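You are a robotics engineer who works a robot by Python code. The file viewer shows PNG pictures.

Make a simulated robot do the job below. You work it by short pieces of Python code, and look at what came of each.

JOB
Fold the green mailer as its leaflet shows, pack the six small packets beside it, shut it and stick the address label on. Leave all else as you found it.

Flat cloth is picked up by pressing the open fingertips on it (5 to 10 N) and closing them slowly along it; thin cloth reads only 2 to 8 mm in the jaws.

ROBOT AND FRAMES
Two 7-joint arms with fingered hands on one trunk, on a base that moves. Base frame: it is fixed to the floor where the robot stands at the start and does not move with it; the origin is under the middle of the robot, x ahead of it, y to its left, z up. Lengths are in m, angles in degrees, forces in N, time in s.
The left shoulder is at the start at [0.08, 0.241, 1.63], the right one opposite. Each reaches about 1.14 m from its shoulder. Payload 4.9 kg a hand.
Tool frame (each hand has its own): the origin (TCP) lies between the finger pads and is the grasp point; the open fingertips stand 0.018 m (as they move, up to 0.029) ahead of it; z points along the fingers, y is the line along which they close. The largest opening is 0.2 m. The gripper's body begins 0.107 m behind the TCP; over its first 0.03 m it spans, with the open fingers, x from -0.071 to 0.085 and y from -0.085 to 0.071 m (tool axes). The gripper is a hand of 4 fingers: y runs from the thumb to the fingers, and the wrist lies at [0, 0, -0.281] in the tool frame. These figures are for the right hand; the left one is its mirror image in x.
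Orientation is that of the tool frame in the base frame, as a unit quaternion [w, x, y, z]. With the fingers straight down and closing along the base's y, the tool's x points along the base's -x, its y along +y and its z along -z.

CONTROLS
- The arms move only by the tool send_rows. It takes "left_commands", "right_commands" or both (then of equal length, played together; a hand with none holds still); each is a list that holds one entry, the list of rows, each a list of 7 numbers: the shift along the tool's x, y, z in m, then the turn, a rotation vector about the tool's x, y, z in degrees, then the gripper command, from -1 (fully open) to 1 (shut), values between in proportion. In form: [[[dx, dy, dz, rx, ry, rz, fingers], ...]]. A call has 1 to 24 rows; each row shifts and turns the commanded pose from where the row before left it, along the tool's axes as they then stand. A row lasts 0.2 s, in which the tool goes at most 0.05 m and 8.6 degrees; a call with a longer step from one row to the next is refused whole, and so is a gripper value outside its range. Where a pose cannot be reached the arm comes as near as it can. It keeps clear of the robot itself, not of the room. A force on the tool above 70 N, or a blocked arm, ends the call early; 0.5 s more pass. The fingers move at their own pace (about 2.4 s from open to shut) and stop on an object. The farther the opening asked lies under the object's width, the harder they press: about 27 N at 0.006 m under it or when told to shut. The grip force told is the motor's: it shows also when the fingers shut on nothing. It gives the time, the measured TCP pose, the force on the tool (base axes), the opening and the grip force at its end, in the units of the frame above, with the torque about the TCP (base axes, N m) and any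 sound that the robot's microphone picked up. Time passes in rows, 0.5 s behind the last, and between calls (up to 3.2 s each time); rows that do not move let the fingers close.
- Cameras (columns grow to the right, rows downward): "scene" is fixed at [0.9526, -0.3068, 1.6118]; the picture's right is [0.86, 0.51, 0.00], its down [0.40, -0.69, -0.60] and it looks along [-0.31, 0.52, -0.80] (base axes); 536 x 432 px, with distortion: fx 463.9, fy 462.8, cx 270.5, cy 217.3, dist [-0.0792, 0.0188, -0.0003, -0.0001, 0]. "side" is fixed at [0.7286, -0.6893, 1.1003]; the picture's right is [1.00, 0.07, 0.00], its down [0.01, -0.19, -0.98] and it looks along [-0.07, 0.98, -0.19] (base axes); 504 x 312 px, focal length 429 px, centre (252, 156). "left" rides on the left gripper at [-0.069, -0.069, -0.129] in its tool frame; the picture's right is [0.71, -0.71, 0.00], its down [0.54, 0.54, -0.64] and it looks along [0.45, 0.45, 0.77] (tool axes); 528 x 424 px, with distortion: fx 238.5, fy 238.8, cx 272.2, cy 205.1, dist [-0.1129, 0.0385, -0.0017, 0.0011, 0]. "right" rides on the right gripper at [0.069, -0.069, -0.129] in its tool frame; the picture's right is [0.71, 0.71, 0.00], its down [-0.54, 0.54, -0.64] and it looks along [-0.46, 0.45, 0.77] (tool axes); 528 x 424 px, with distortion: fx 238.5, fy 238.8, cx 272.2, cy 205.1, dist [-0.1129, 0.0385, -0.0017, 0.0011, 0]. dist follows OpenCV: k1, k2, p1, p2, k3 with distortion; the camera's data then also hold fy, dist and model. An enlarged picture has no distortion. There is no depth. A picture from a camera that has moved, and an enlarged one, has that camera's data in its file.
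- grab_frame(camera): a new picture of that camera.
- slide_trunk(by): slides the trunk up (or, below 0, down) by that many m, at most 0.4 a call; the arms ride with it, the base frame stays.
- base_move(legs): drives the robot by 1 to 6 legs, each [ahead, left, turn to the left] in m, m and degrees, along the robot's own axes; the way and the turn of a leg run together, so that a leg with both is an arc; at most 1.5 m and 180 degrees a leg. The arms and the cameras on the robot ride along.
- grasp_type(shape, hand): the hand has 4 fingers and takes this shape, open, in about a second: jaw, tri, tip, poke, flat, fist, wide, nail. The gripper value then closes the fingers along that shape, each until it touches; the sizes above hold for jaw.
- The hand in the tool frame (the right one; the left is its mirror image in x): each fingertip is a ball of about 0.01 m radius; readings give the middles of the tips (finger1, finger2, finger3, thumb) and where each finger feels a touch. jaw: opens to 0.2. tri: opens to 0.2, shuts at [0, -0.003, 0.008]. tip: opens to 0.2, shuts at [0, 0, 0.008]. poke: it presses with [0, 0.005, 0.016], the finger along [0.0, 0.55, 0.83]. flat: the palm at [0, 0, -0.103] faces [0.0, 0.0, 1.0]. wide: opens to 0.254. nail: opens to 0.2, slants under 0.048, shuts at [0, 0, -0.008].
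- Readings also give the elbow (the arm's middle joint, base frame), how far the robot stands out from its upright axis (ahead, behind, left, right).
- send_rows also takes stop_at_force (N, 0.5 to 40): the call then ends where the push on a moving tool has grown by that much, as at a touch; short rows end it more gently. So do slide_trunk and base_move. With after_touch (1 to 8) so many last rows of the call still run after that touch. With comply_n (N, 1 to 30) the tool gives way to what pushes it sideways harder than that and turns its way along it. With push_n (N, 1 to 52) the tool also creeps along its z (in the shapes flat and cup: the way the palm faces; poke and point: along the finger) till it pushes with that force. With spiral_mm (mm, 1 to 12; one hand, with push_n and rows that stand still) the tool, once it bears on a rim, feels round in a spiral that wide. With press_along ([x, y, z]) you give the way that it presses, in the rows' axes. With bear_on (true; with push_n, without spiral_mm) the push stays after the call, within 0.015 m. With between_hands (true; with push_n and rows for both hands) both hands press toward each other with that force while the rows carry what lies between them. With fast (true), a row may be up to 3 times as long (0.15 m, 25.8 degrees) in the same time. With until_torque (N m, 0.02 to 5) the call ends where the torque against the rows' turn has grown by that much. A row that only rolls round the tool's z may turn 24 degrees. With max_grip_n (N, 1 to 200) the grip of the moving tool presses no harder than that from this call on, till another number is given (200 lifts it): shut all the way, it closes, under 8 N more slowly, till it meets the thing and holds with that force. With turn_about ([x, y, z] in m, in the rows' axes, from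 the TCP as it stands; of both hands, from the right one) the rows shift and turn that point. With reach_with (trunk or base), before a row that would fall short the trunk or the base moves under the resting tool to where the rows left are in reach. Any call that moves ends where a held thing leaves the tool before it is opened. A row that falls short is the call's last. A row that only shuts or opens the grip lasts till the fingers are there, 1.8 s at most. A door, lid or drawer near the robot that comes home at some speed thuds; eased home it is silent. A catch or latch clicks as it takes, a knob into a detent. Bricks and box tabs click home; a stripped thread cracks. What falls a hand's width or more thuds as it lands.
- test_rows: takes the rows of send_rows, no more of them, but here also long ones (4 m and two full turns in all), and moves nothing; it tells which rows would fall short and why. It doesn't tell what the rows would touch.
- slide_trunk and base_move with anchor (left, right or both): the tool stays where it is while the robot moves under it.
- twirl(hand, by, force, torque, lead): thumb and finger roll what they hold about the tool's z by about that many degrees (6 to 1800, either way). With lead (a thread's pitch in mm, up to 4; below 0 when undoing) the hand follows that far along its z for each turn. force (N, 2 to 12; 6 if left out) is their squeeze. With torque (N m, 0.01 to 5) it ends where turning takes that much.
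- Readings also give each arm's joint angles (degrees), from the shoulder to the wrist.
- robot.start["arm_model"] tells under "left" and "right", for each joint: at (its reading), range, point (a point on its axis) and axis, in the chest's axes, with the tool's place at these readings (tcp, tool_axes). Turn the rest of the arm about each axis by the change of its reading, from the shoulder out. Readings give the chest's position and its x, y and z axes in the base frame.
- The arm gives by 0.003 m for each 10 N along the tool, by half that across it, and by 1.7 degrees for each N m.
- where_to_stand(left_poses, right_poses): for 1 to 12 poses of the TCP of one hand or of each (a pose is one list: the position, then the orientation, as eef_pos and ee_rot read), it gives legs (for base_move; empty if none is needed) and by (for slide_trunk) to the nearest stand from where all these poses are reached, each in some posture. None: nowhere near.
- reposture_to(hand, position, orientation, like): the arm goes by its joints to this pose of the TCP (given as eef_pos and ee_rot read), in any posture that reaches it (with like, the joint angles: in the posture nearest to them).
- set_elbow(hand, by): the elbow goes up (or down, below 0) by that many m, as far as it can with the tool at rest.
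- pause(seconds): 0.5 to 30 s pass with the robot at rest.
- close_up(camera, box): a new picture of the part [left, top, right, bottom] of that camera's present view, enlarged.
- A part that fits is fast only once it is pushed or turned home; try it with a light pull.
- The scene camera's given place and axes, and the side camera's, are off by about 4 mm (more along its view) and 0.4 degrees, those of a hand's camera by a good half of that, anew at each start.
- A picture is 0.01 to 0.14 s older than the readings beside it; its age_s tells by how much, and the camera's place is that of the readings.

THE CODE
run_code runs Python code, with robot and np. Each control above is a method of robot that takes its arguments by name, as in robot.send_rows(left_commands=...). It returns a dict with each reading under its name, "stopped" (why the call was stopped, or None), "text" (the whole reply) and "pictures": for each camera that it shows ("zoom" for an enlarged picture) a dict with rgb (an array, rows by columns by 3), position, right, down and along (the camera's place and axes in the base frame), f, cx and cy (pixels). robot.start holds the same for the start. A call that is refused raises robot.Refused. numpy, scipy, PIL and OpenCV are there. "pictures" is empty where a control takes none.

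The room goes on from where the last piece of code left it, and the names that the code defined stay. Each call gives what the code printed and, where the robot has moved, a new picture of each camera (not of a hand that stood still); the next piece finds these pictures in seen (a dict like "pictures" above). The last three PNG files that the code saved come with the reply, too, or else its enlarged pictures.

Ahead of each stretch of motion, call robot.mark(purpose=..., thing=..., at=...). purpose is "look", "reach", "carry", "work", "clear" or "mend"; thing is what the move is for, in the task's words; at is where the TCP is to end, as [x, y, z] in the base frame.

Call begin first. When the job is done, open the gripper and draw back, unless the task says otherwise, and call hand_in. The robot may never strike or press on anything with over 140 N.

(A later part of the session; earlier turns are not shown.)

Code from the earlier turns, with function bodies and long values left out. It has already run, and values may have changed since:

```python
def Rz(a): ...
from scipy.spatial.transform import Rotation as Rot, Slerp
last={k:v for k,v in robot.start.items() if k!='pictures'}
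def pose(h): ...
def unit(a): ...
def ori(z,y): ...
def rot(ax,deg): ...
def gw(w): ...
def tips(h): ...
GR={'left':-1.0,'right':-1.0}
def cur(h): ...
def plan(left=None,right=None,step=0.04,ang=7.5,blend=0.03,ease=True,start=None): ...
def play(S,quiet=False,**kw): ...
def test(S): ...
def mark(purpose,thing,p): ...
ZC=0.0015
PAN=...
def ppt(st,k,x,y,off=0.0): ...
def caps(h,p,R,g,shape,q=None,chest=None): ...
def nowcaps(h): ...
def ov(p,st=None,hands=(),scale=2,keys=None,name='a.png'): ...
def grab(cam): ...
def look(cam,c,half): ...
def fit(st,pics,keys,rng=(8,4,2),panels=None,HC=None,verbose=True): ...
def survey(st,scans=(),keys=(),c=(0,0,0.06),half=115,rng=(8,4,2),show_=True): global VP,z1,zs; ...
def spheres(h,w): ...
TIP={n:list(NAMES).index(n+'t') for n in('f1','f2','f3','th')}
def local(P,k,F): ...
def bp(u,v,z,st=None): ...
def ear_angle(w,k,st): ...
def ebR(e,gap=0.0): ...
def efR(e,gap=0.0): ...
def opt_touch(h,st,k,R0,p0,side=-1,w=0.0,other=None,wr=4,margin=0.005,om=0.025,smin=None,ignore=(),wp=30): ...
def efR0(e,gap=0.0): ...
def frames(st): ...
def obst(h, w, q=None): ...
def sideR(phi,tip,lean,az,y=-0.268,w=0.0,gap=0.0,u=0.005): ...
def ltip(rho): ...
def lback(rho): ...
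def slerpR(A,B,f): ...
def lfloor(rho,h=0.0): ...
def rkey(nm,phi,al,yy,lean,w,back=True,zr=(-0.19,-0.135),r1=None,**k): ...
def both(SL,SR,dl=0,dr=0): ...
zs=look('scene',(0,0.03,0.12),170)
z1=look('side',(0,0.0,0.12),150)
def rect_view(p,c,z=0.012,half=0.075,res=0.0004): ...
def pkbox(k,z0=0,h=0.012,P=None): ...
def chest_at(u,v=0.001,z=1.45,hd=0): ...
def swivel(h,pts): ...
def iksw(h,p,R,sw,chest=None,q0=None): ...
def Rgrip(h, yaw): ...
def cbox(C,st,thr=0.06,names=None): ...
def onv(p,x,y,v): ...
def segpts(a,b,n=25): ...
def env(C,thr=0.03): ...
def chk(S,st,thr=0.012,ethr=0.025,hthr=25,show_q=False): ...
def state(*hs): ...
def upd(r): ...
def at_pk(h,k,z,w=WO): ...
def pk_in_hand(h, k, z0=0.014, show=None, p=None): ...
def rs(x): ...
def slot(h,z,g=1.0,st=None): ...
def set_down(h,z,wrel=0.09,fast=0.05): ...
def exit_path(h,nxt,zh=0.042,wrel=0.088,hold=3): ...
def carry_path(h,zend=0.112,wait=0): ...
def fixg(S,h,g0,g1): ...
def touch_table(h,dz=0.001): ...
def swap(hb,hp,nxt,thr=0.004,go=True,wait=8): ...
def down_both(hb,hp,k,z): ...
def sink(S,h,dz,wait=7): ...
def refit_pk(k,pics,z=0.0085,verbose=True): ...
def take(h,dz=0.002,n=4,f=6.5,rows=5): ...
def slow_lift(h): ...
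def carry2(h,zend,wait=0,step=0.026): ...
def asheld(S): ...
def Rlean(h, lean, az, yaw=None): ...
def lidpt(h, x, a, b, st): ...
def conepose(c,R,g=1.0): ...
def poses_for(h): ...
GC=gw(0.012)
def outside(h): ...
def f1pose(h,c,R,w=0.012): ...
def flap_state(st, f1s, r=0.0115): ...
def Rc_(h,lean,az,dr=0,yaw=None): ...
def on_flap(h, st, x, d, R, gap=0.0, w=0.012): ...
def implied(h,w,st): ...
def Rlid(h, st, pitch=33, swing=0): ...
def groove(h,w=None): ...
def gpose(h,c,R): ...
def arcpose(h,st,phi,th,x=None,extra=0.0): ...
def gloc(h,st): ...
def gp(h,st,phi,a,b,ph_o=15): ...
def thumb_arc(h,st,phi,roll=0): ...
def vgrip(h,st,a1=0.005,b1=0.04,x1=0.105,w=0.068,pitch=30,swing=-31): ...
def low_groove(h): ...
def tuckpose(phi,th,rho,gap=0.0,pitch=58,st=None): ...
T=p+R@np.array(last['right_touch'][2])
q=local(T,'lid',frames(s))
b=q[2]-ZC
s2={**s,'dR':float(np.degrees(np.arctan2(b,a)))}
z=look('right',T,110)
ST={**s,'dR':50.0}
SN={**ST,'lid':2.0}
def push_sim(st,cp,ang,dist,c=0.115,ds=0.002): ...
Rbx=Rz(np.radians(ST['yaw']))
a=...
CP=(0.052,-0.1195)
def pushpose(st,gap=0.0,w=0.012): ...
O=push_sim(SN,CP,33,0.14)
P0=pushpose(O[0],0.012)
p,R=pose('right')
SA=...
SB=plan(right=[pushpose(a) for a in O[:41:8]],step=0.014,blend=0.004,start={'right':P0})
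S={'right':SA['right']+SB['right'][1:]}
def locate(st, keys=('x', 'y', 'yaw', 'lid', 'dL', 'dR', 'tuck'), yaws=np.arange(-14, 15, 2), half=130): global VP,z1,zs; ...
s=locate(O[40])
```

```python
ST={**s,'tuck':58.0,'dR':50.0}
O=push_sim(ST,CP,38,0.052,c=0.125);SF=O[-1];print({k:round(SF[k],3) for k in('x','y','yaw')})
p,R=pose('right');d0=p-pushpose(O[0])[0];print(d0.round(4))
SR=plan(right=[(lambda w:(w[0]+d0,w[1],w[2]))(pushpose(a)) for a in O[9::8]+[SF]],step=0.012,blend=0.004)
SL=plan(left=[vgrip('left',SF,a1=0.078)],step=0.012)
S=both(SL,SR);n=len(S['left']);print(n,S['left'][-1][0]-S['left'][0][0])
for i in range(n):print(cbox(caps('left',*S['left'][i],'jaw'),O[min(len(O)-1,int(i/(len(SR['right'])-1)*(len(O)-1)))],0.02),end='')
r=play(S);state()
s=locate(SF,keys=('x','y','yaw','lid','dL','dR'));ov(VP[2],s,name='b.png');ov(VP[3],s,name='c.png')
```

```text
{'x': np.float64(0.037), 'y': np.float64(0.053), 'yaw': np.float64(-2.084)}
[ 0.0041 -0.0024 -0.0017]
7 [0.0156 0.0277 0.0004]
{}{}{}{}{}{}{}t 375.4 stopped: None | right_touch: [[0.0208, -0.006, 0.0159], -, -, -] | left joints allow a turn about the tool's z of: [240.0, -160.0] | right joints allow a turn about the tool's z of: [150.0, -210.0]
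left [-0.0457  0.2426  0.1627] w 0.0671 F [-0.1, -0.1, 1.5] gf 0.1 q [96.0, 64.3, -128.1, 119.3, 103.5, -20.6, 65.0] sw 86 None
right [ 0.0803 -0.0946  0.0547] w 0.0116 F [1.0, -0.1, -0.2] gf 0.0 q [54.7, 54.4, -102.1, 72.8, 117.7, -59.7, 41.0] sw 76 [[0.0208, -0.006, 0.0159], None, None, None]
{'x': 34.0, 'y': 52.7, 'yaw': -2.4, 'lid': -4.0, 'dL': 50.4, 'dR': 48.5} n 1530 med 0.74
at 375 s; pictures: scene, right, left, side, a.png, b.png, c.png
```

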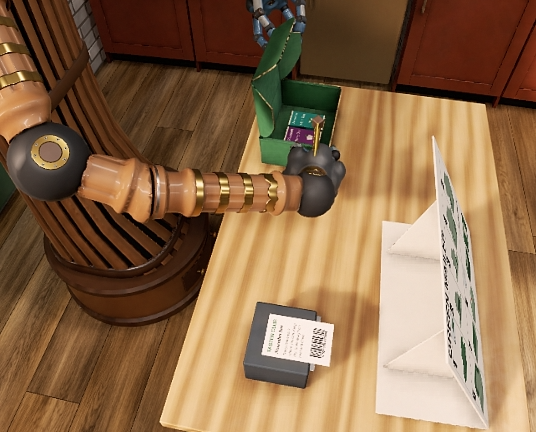

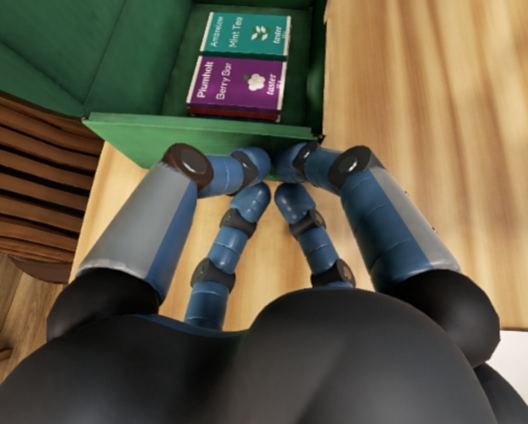

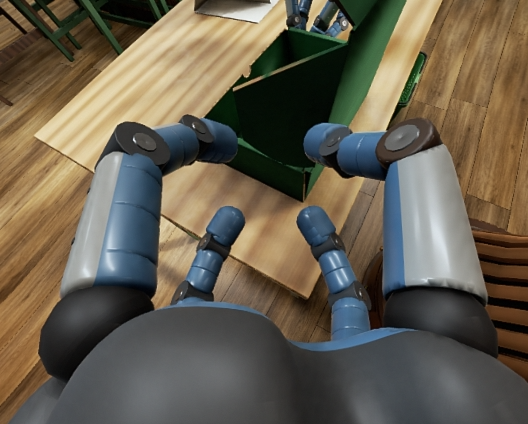

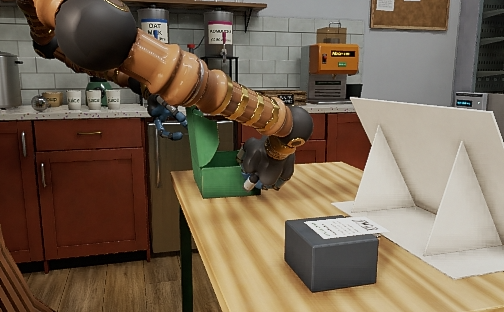

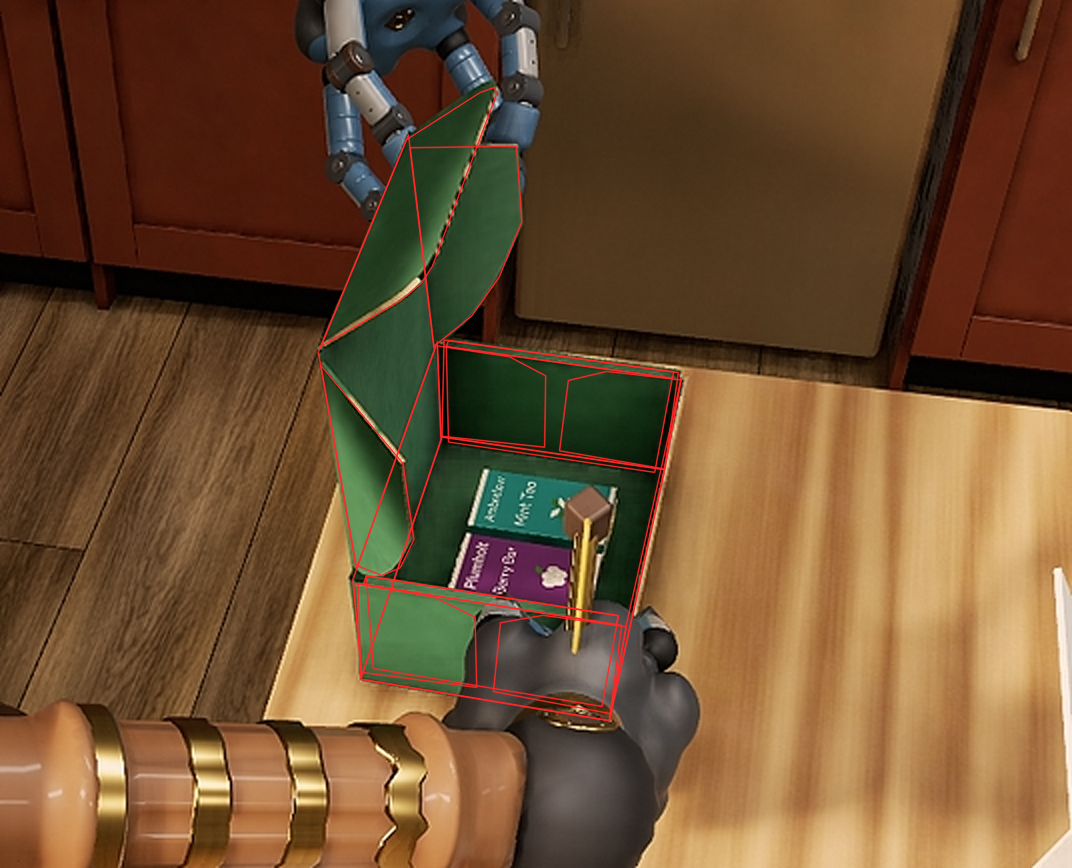

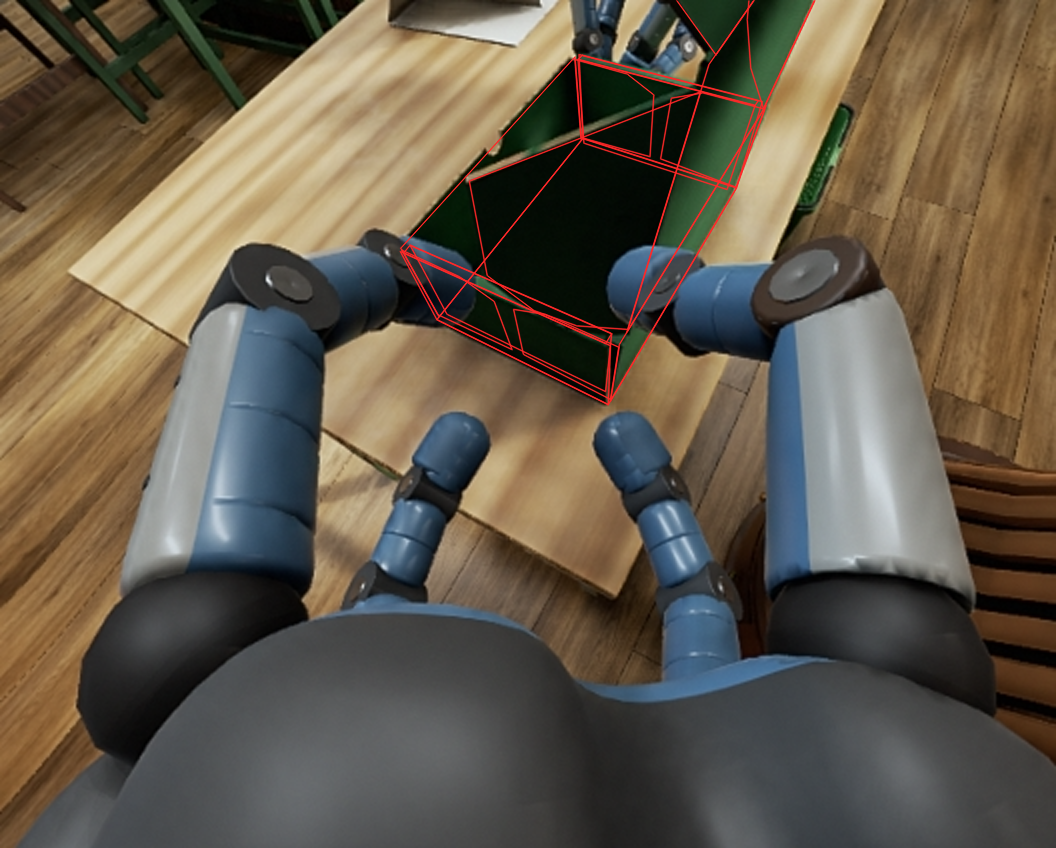

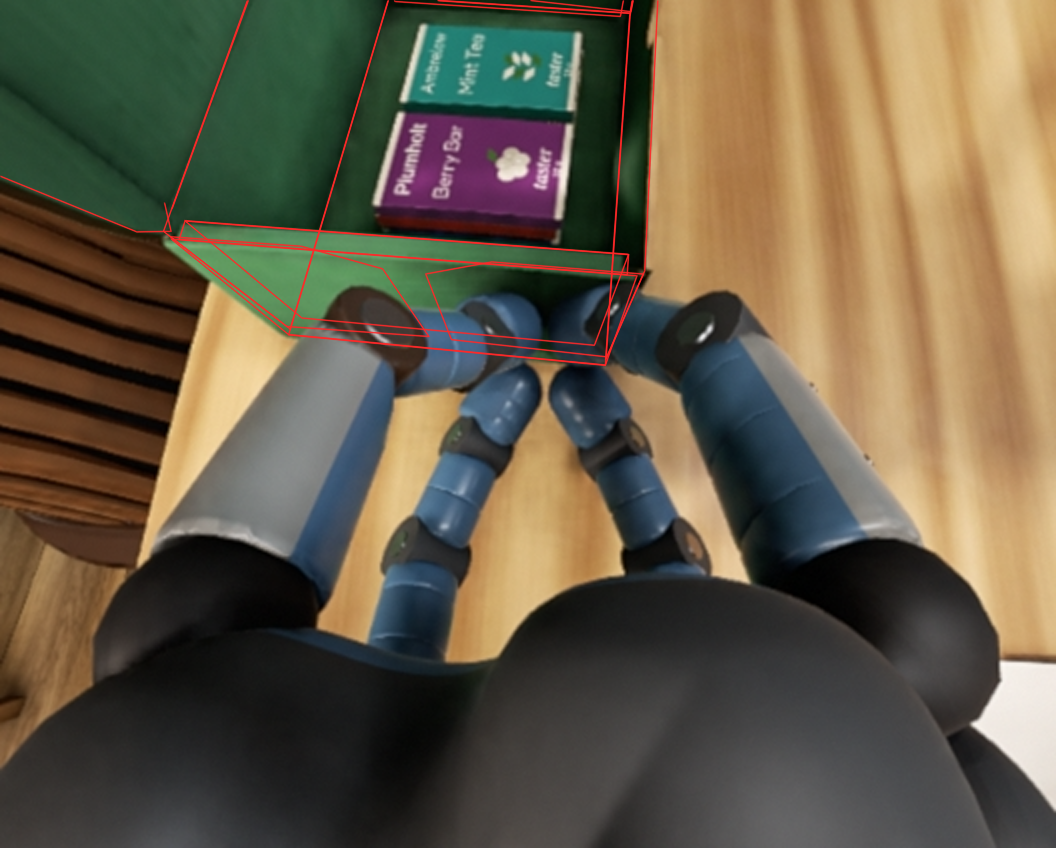

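```python
import inspect
ST={**s,'y':s['y']-0.0004}
state()
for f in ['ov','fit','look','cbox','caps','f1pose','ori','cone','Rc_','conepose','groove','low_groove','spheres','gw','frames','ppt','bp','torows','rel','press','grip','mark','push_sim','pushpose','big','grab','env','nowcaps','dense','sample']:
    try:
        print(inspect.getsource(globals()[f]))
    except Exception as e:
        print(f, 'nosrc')
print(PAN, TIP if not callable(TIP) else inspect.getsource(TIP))
zs=look('scene',(0.05,0.05,0.12),150); ov(zs,ST,name='a.png')
z1=look('side',(0.05,0.0,0.14),150); ov(z1,ST,name='b.png')
```

```text
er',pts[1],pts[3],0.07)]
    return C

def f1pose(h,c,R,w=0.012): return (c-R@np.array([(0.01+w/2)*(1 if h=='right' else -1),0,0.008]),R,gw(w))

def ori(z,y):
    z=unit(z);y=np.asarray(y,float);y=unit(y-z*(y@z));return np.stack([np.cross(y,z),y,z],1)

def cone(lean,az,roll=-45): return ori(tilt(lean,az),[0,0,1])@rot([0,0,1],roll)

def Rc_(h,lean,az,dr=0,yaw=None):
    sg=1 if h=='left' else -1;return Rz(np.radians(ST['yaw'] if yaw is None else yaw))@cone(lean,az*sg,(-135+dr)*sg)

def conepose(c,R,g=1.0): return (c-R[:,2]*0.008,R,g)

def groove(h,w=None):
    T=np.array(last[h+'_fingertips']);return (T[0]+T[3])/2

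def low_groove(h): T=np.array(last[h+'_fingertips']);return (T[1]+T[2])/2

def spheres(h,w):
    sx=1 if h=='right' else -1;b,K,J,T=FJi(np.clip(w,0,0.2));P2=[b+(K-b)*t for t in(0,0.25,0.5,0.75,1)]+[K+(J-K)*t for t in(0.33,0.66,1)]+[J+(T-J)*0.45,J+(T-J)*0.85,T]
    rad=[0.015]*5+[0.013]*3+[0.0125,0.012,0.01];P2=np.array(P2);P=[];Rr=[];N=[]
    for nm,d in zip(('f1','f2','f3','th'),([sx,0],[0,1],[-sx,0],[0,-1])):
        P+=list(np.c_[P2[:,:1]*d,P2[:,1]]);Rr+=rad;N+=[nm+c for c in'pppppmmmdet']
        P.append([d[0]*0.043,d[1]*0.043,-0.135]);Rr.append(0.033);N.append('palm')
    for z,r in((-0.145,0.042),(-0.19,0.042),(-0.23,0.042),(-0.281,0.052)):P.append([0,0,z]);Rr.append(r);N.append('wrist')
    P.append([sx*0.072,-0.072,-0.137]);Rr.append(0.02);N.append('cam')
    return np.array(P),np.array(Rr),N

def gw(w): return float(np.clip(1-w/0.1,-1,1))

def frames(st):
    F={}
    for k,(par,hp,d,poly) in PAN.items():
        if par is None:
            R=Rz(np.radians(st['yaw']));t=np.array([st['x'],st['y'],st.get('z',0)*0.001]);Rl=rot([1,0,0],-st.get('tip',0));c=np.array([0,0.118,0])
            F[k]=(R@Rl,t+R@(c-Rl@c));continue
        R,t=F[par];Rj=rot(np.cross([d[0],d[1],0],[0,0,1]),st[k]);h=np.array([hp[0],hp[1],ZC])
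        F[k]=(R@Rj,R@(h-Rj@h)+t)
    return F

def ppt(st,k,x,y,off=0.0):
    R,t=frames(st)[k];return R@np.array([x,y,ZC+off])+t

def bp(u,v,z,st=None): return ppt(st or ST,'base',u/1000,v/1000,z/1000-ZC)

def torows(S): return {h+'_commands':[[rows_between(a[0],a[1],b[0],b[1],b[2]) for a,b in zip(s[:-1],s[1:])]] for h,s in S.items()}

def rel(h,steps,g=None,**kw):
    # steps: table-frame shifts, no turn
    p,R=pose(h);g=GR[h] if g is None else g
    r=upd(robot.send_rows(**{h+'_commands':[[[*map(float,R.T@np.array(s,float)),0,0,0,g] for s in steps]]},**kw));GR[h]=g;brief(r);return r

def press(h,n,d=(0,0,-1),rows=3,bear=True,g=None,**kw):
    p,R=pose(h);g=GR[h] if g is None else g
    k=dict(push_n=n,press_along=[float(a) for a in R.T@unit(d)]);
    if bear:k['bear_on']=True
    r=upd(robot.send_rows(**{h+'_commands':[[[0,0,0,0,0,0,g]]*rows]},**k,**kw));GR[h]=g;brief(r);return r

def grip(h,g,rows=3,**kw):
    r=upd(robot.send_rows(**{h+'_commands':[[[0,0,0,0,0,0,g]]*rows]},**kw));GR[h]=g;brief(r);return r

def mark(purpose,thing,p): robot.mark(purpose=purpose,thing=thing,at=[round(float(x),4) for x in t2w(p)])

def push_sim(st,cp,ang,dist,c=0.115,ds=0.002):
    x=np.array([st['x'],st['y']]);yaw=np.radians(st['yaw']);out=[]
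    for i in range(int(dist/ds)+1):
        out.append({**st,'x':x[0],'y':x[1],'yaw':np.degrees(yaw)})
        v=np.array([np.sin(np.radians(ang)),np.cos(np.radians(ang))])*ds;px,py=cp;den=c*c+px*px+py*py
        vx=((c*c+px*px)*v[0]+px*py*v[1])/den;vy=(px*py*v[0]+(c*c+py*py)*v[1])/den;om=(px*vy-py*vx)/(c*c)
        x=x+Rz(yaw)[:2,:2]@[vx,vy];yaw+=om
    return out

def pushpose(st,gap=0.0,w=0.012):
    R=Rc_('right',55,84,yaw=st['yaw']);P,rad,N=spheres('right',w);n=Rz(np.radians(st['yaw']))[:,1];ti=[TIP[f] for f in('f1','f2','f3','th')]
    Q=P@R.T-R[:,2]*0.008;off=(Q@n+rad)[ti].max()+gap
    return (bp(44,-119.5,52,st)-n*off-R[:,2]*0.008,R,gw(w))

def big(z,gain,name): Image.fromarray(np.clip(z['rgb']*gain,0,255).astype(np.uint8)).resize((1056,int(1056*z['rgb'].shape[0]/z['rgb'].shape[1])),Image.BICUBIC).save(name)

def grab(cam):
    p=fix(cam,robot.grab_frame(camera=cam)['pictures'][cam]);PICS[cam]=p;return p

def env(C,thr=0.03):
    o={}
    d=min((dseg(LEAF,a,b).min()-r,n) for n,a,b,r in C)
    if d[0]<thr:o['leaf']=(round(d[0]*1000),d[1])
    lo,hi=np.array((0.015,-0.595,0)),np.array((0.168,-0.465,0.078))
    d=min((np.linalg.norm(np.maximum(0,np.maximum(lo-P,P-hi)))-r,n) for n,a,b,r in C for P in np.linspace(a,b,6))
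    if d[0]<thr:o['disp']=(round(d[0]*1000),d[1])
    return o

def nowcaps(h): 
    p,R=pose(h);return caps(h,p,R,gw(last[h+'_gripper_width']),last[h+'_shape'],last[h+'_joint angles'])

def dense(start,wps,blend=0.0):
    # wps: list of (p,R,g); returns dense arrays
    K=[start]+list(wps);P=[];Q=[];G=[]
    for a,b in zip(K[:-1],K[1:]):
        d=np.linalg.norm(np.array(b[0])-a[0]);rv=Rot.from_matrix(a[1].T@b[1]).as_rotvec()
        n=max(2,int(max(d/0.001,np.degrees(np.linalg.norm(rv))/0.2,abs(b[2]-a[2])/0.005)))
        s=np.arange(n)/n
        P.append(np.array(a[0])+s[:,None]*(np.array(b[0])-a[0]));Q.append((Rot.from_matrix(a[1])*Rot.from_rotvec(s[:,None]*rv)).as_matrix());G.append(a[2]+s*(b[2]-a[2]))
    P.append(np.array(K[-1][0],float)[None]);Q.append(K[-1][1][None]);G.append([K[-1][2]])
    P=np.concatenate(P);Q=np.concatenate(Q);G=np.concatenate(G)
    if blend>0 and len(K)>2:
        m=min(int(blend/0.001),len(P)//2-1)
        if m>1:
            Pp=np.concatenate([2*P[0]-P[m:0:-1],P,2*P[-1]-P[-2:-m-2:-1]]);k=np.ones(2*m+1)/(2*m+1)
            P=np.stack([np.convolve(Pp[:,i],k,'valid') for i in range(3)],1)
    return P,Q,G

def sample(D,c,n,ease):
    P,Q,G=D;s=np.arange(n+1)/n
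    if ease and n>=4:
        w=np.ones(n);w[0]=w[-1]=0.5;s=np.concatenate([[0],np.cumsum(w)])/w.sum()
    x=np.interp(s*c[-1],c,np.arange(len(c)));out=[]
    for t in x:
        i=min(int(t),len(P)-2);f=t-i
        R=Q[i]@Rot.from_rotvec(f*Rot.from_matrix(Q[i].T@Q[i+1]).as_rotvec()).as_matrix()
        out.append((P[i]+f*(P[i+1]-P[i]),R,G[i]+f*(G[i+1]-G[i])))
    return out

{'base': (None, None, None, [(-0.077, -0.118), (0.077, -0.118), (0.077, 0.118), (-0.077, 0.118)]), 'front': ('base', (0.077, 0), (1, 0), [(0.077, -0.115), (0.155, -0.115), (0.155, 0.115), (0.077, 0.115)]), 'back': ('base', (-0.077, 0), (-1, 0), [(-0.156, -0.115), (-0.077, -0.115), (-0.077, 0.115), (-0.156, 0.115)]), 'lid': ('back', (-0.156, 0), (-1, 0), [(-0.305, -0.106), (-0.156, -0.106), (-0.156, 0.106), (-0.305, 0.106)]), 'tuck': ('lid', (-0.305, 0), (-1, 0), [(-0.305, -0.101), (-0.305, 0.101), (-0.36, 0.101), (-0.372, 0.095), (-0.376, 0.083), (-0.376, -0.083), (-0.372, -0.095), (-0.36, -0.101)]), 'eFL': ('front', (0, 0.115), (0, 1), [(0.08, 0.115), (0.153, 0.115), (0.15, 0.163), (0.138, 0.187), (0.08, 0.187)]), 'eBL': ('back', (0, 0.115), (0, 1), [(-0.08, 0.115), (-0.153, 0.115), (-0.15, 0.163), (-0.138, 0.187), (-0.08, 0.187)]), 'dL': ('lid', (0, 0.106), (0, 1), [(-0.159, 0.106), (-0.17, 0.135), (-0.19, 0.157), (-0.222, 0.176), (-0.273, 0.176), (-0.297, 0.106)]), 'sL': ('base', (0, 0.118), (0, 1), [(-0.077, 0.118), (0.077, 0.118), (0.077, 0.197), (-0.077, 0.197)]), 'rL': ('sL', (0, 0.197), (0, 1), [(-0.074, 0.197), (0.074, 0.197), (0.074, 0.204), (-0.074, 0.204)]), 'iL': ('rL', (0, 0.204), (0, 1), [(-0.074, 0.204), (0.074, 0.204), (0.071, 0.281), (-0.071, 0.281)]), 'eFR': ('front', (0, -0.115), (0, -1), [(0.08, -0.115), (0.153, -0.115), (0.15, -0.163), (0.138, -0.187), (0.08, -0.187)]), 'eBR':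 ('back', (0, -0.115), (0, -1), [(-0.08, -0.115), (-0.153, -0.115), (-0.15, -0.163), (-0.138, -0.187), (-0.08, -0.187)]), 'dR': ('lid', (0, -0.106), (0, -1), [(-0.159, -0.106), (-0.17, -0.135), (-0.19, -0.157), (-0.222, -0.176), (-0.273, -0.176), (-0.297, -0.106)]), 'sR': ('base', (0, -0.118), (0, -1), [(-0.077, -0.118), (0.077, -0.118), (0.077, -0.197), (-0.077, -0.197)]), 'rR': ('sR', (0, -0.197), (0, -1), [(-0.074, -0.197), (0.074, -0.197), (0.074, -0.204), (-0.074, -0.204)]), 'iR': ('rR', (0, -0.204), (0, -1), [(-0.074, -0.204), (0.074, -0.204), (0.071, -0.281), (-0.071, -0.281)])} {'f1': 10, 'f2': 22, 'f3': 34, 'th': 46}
at 375 s; pictures: a.png, b.png
```

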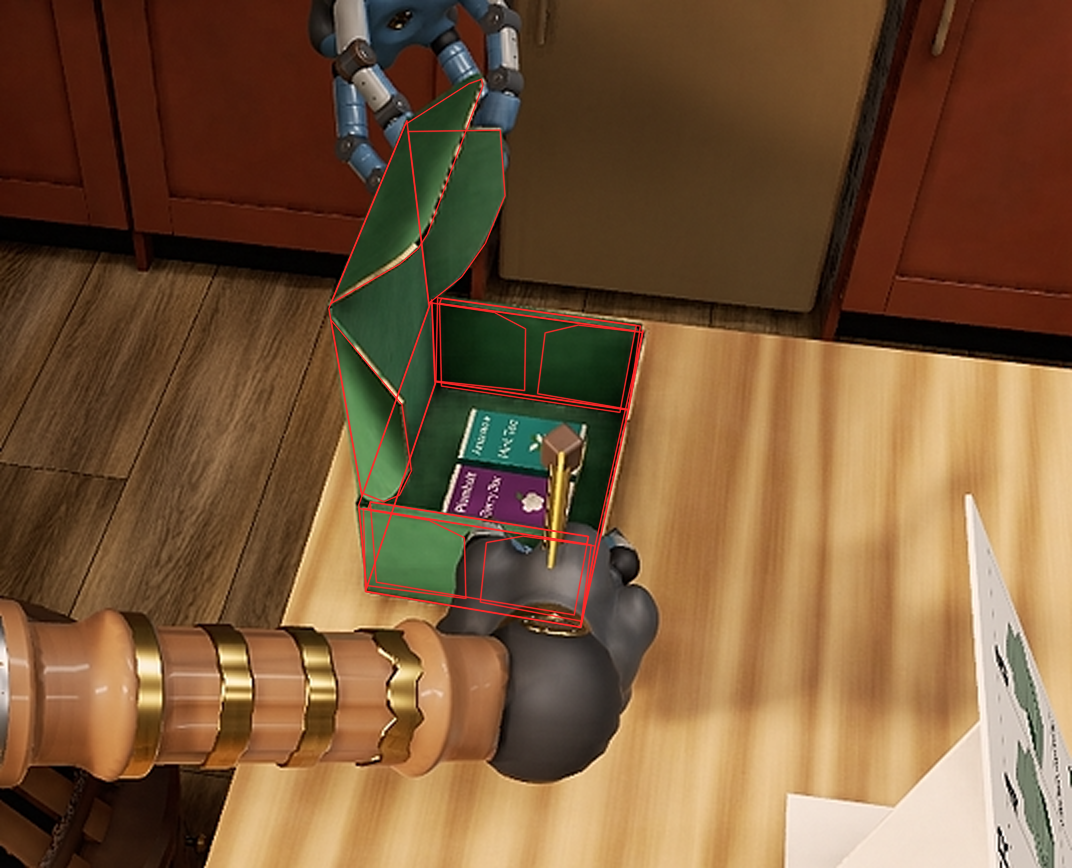

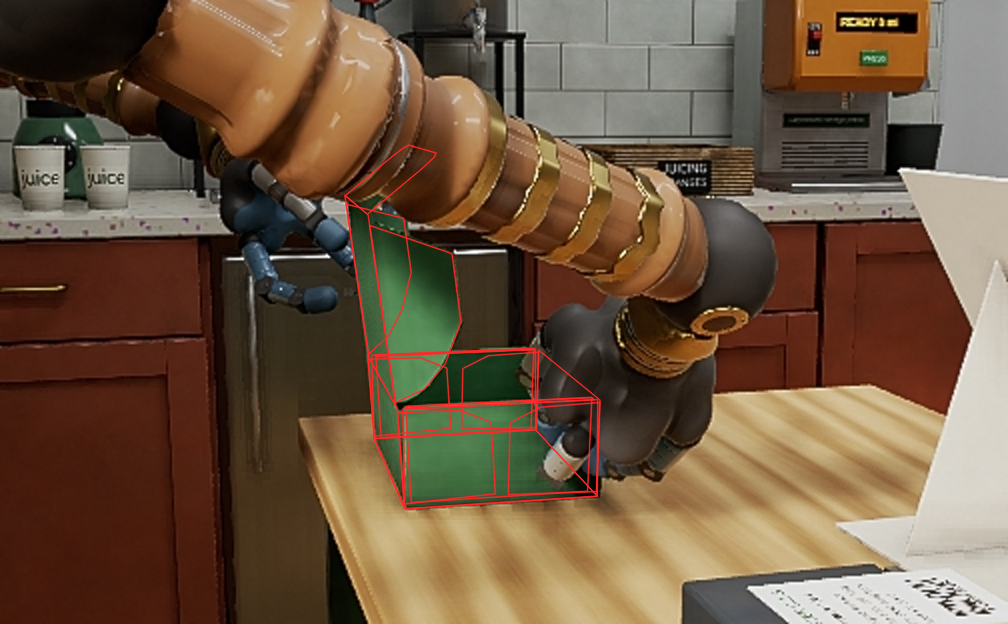

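```python
state()
def show_tips(h,P):
    p,R,g=P;w=(1-g)*0.1;Q,rad,N=spheres(h,w);Q=Q@R.T+p
    return {k:Q[i].round(3).tolist() for k,i in TIP.items()}, (p-R[:,2]*0.281).round(3).tolist()
for phi in (-4,20,40,58):
    print(phi,show_tips('right',vgrip('right',{**ST,'lid':phi})))
```

```text
left [-0.0457  0.2426  0.1627] w 0.0671 F [-0.1, -0.1, 1.5] gf 0.1 q [96.0, 64.3, -128.1, 119.3, 103.5, -20.6, 65.0] sw 86 None
right [ 0.0803 -0.0946  0.0547] w 0.0116 F [1.0, -0.1, -0.2] gf 0.0 q [54.7, 54.4, -102.1, 72.8, 117.7, -59.7, 41.0] sw 76 [[0.0208, -0.006, 0.0159], None, None, None]
-4 ({'f1': [-0.024, -0.056, 0.189], 'f2': [-0.035, -0.083, 0.134], 'f3': [-0.086, -0.048, 0.128], 'th': [-0.076, -0.022, 0.183]}, [-0.209, -0.261, 0.287])
20 ({'f1': [0.018, -0.058, 0.169], 'f2': [-0.015, -0.083, 0.122], 'f3': [-0.064, -0.049, 0.138], 'th': [-0.032, -0.024, 0.185]}, [-0.113, -0.265, 0.33])
40 ({'f1': [0.044, -0.059, 0.14], 'f2': [-0.003, -0.084, 0.107], 'f3': [-0.044, -0.05, 0.139], 'th': [0.003, -0.025, 0.172]}, [-0.024, -0.268, 0.332])
58 ({'f1': [0.057, -0.06, 0.108], 'f2': [0.003, -0.084, 0.09], 'f3': [-0.026, -0.051, 0.134], 'th': [0.028, -0.027, 0.151]}, [0.052, -0.272, 0.309])
at 375 s; pictures: none, as the robot has not moved
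```

```python
p0,R0=pose('right')
W=[(p0+np.array([-0.004,-0.03,0.008]),R0,gw(0.012)),vgrip('right',ST,a1=0.125,b1=0.07),vgrip('right',ST,a1=0.068)]
print([w[0].round(3) for w in W])
S=plan(right=W,blend=0.02)
print(len(S['right']));chk(S,ST,thr=0.02)
def wedge(h,st,xl=0.104,r=0.045,v=-0.025,gl=0.0,gt=0.0,k=0,tilt_=0):
    # 2+2 grip astride the lid's front edge: one pair of tips on the lid, one on the tuck flap
    A=ppt(st,'lid',-0.156-xl,v,-(0.0115+gl));B=ppt(st,'tuck',-0.305-r,v,-(0.0115+gt))
    return pair(h,A,B,st,k,tilt_)
def pair(h,A,B,st,k=0,tilt_=0):
    ax=Rz(np.radians(st['yaw']))[:,1];d=unit(B-A);z=np.cross(ax,d);z=z if z[2]<0 else -z
    w=np.linalg.norm(B-A)*np.sqrt(2)-0.02
    R=rot(z,0)@ori(z,d)@rot([0,0,1],45+90*k)
    return ((A+B)/2-R[:,2]*0.008,R,gw(w))
s58={**ST,'lid':56,'dL':88,'dR':88}
Rv=vgrip('right',s58)[1]
for k in range(4):
    P=wedge('right',s58,k=k);print(k,np.degrees(Rot.from_matrix(Rv.T@P[1]).magnitude()).round(),show_tips('right',P),0.1*(1-P[2]))
```

```text
[array([ 0.076, -0.125,  0.063]), array([-0.035, -0.179,  0.166]), array([-0.062, -0.121,  0.162])]
10
0 ('right', {'f1d:sR': 0, 'f1t:sR': 1, 'f1d:eFR': 2, 'f1m:sR': 2})
1 ('right', {'f1d:sR': 17, 'f1t:sR': 19, 'f1d:rR': 19, 'f1d:eFR': 20})
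4 ('right', {'thm:dR': 19, 'thd:dR': 20})
9 ('right', {'f1d:dR': 12, 'f1t:dR': 13}) ('right', 'q', [98, 60, -132, 124, 73, -19, 93], 'sw', 78)
0 76.0 ({'f1': [0.119, 0.069, 0.164], 'f2': [0.115, -0.021, 0.164], 'f3': [0.027, -0.017, 0.152], 'th': [0.03, 0.072, 0.152]}, [0.034, 0.027, 0.444]) 0.1070902744807689
1 59.0 ({'f1': [0.115, -0.021, 0.164], 'f2': [0.027, -0.017, 0.152], 'f3': [0.03, 0.072, 0.152], 'th': [0.119, 0.069, 0.164]}, [0.034, 0.027, 0.444]) 0.1070902744807689
2 127.0 ({'f1': [0.027, -0.017, 0.152], 'f2': [0.03, 0.072, 0.152], 'f3': [0.119, 0.069, 0.164], 'th': [0.115, -0.021, 0.164]}, [0.034, 0.027, 0.444]) 0.1070902744807689
3 152.0 ({'f1': [0.03, 0.072, 0.152], 'f2': [0.119, 0.069, 0.164], 'f3': [0.115, -0.021, 0.164], 'th': [0.027, -0.017, 0.152]}, [0.034, 0.027, 0.444]) 0.1070902744807689
at 375 s; pictures: none, as the robot has not moved
```

```python
mark('reach','right dust flap of the lid',W[-1][0])
r=play(S,stop_at_force=None) if False else play(S)
state()
s=locate(ST)
print({k:round(s[k],4) for k in('x','y','yaw','lid','dL','dR','tuck','back')})
ov(VP[2],s,name='l.png');ov(VP[3],s,name='r.png')
```

```text
t 377.8 stopped: None | right joints allow a turn about the tool's z of: [80.0, -360.0]
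left [-0.0455  0.2421  0.1626] w 0.0671 F [-0.2, -0.3, 0.0] gf 0.2 q [95.8, 64.3, -127.9, 119.1, 103.6, -20.6, 65.1] sw 86 None
right [-0.0632 -0.1221  0.163 ] w 0.0677 F [0.1, 0.0, -1.2] gf 0.0 q [98.9, 59.6, -131.5, 124.7, 73.1, -19.3, 92.8] sw 78 None
{'x': 34.7, 'y': 53.2, 'yaw': -2.3, 'lid': -4.0, 'dL': 50.4, 'dR': 48.0, 'tuck': 57.2} n 2040 med 0.76
{'x': 0.0347, 'y': 0.0532, 'yaw': -2.2703, 'lid': -4.0438, 'dL': 50.4482, 'dR': 48.0076, 'tuck': 57.2133, 'back': 87.1805}
at 378 s; pictures: scene, right, side, a.png, l.png, r.png
```

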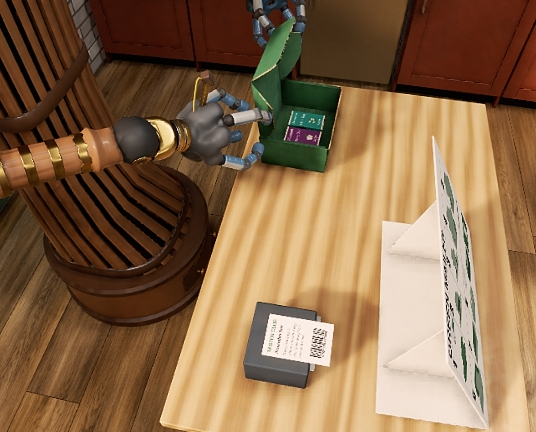

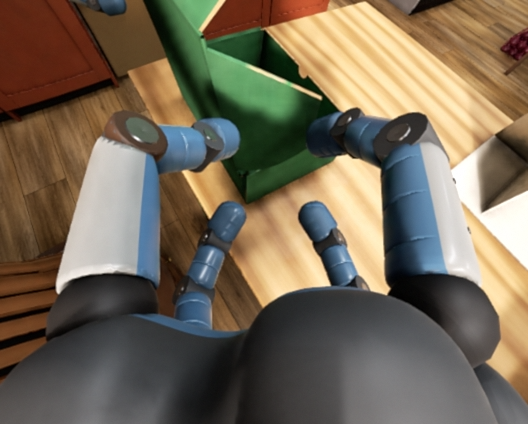

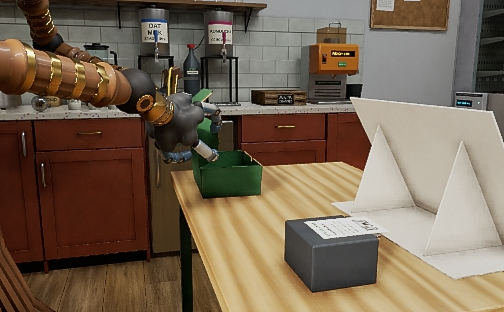

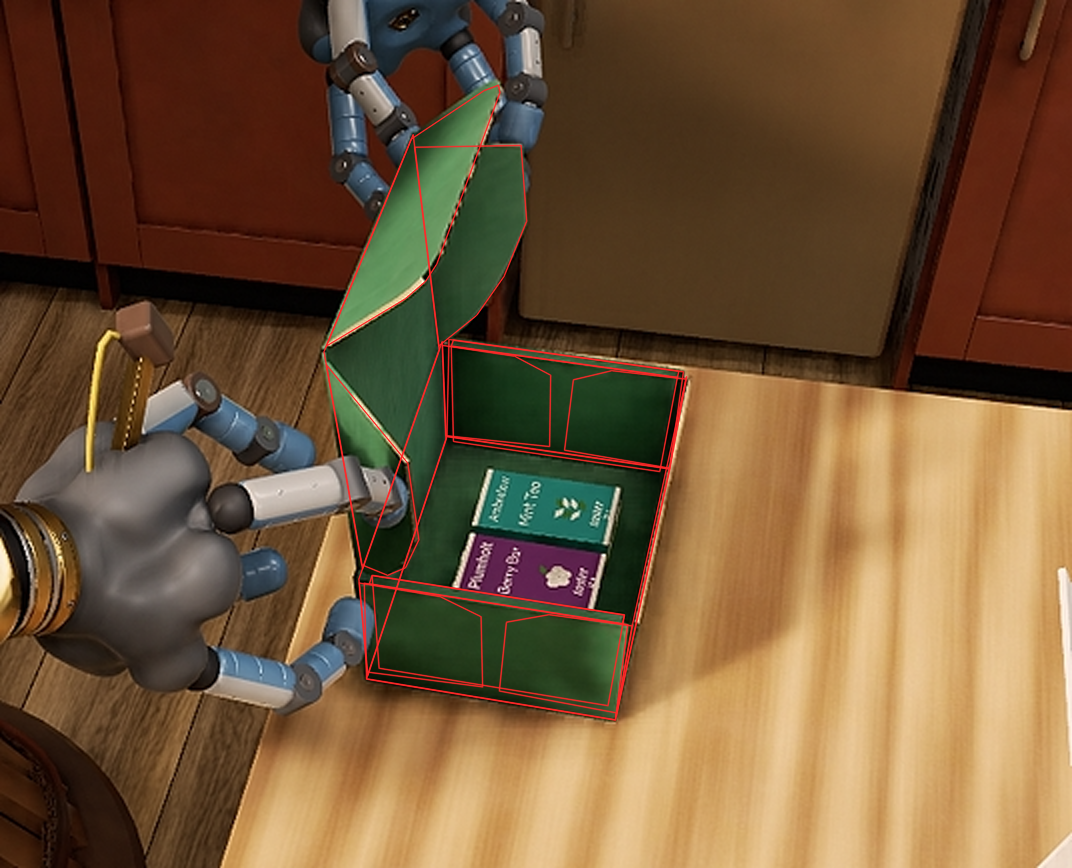

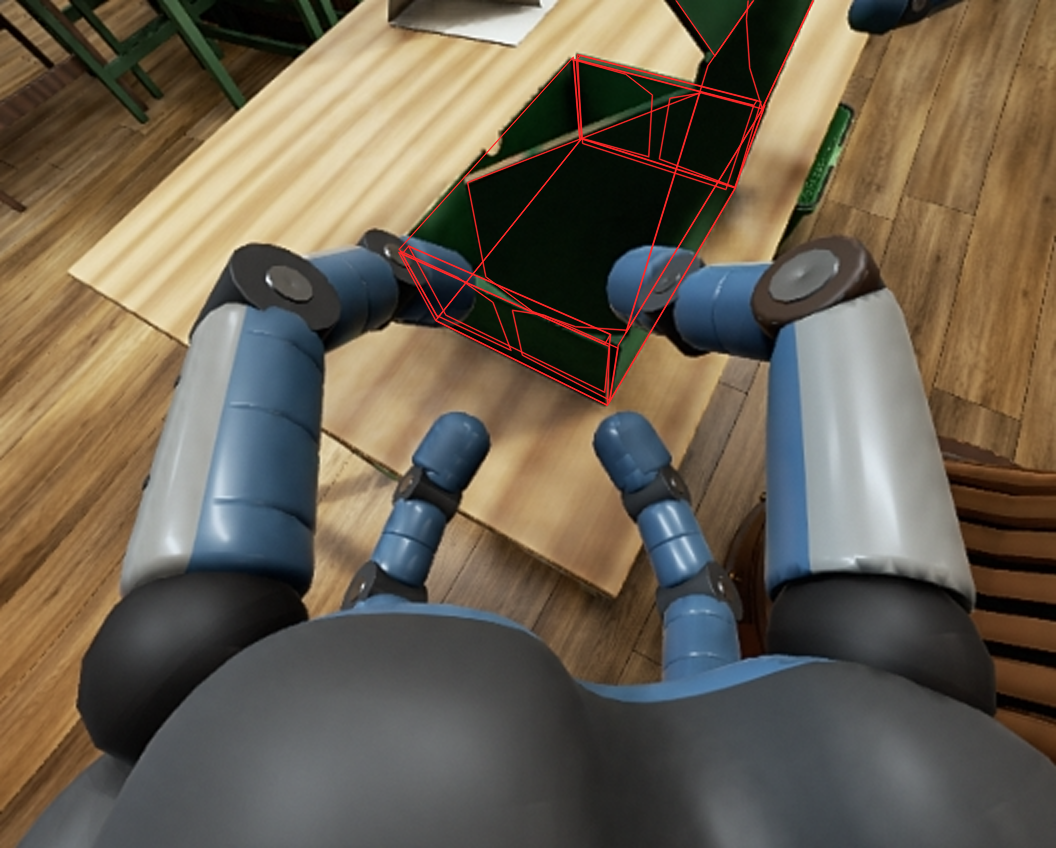

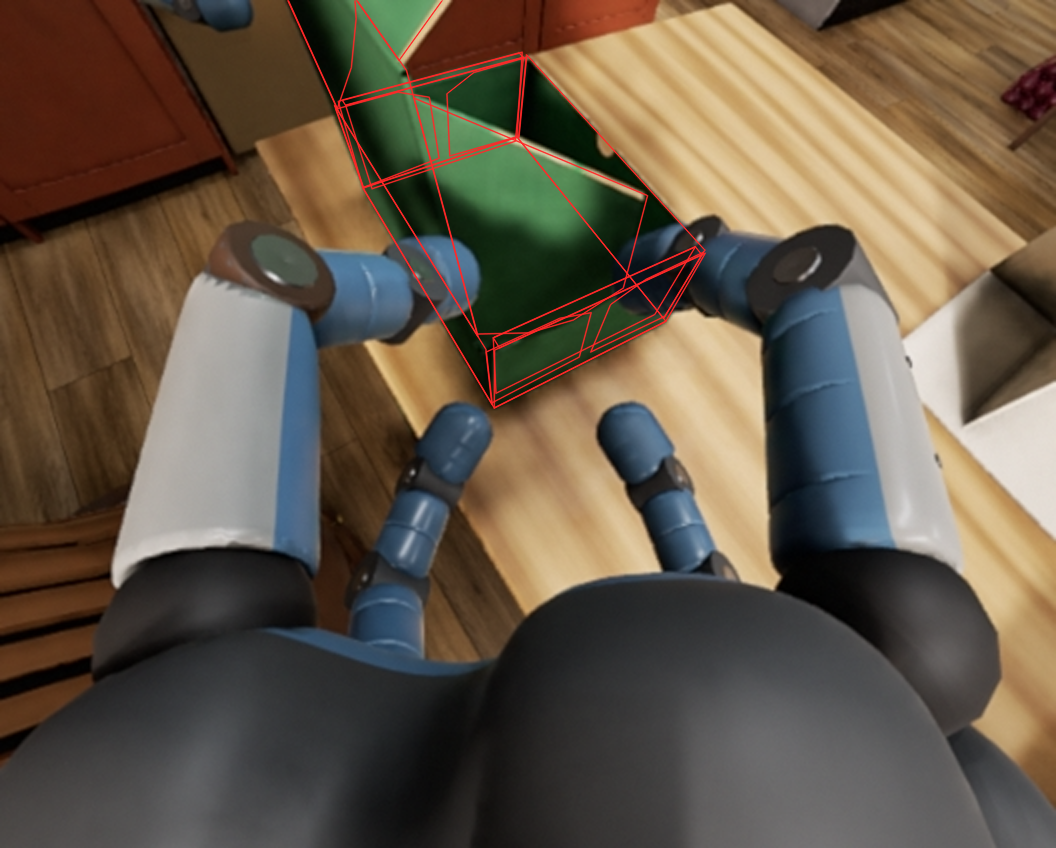

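```python
ST=s
WL=[vgrip('left',ST,a1=0.06),vgrip('left',ST,a1=0.005)];WR=[vgrip('right',ST,a1=0.06),vgrip('right',ST,a1=0.005)]
S={h:[cur(h)]+[vgrip(h,ST,a1=a) for a in(0.062,0.05,0.038,0.027,0.017,0.009,0.005)] for h in('left','right')}
for h in S: print(h,[np.linalg.norm(a[0]-b[0]).round(3) for a,b in zip(S[h][:-1],S[h][1:])])
mark('work','dust flaps of the lid',S['right'][-1][0])
r=play(S);state()
s=survey({**ST,'dL':96,'dR':96},keys=('x','y','yaw','lid','dL','dR','tuck'),c=(0.03,0.05,0.12),half=130)
ov(VP[2],s,name='l.png');ov(VP[3],s,name='r.png')
```

```text
left [np.float64(0.014), np.float64(0.012), np.float64(0.012), np.float64(0.011), np.float64(0.01), np.float64(0.008), np.float64(0.004)]
right [np.float64(0.008), np.float64(0.012), np.float64(0.012), np.float64(0.011), np.float64(0.01), np.float64(0.008), np.float64(0.004)]
t 379.7 stopped: None | left_touch: [[-0.0424, -0.0054, 0.0193], -, -, -] | right_touch: [[0.042, -0.005, 0.0197], -, -, -] | left joints allow a turn about the tool's z of: [360.0, -90.0] | right joints allow a turn about the tool's z of: [70.0, -360.0]
left [-0.0496  0.1728  0.1637] w 0.068 F [0.5, 2.1, -0.4] gf 0.0 q [88.9, 63.1, -130.7, 122.2, 77.7, -13.8, 92.0] sw 84 [[-0.0424, -0.0054, 0.0193], None, None, None]
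right [-0.0568 -0.057   0.1629] w 0.0677 F [-0.3, -2.3, -0.5] gf 0.0 q [96.1, 52.8, -132.2, 126.0, 51.6, -22.5, 111.1] sw 67 [[0.042, -0.005, 0.0197], None, None, None]
{'x': 34.4, 'y': 53.4, 'yaw': -2.3, 'lid': -2.0, 'dL': 99.2, 'dR': 104.4, 'tuck': 57.9} n 1795 med 0.73
at 380 s; pictures: scene, right, left, side, a.png, l.png, r.png
```

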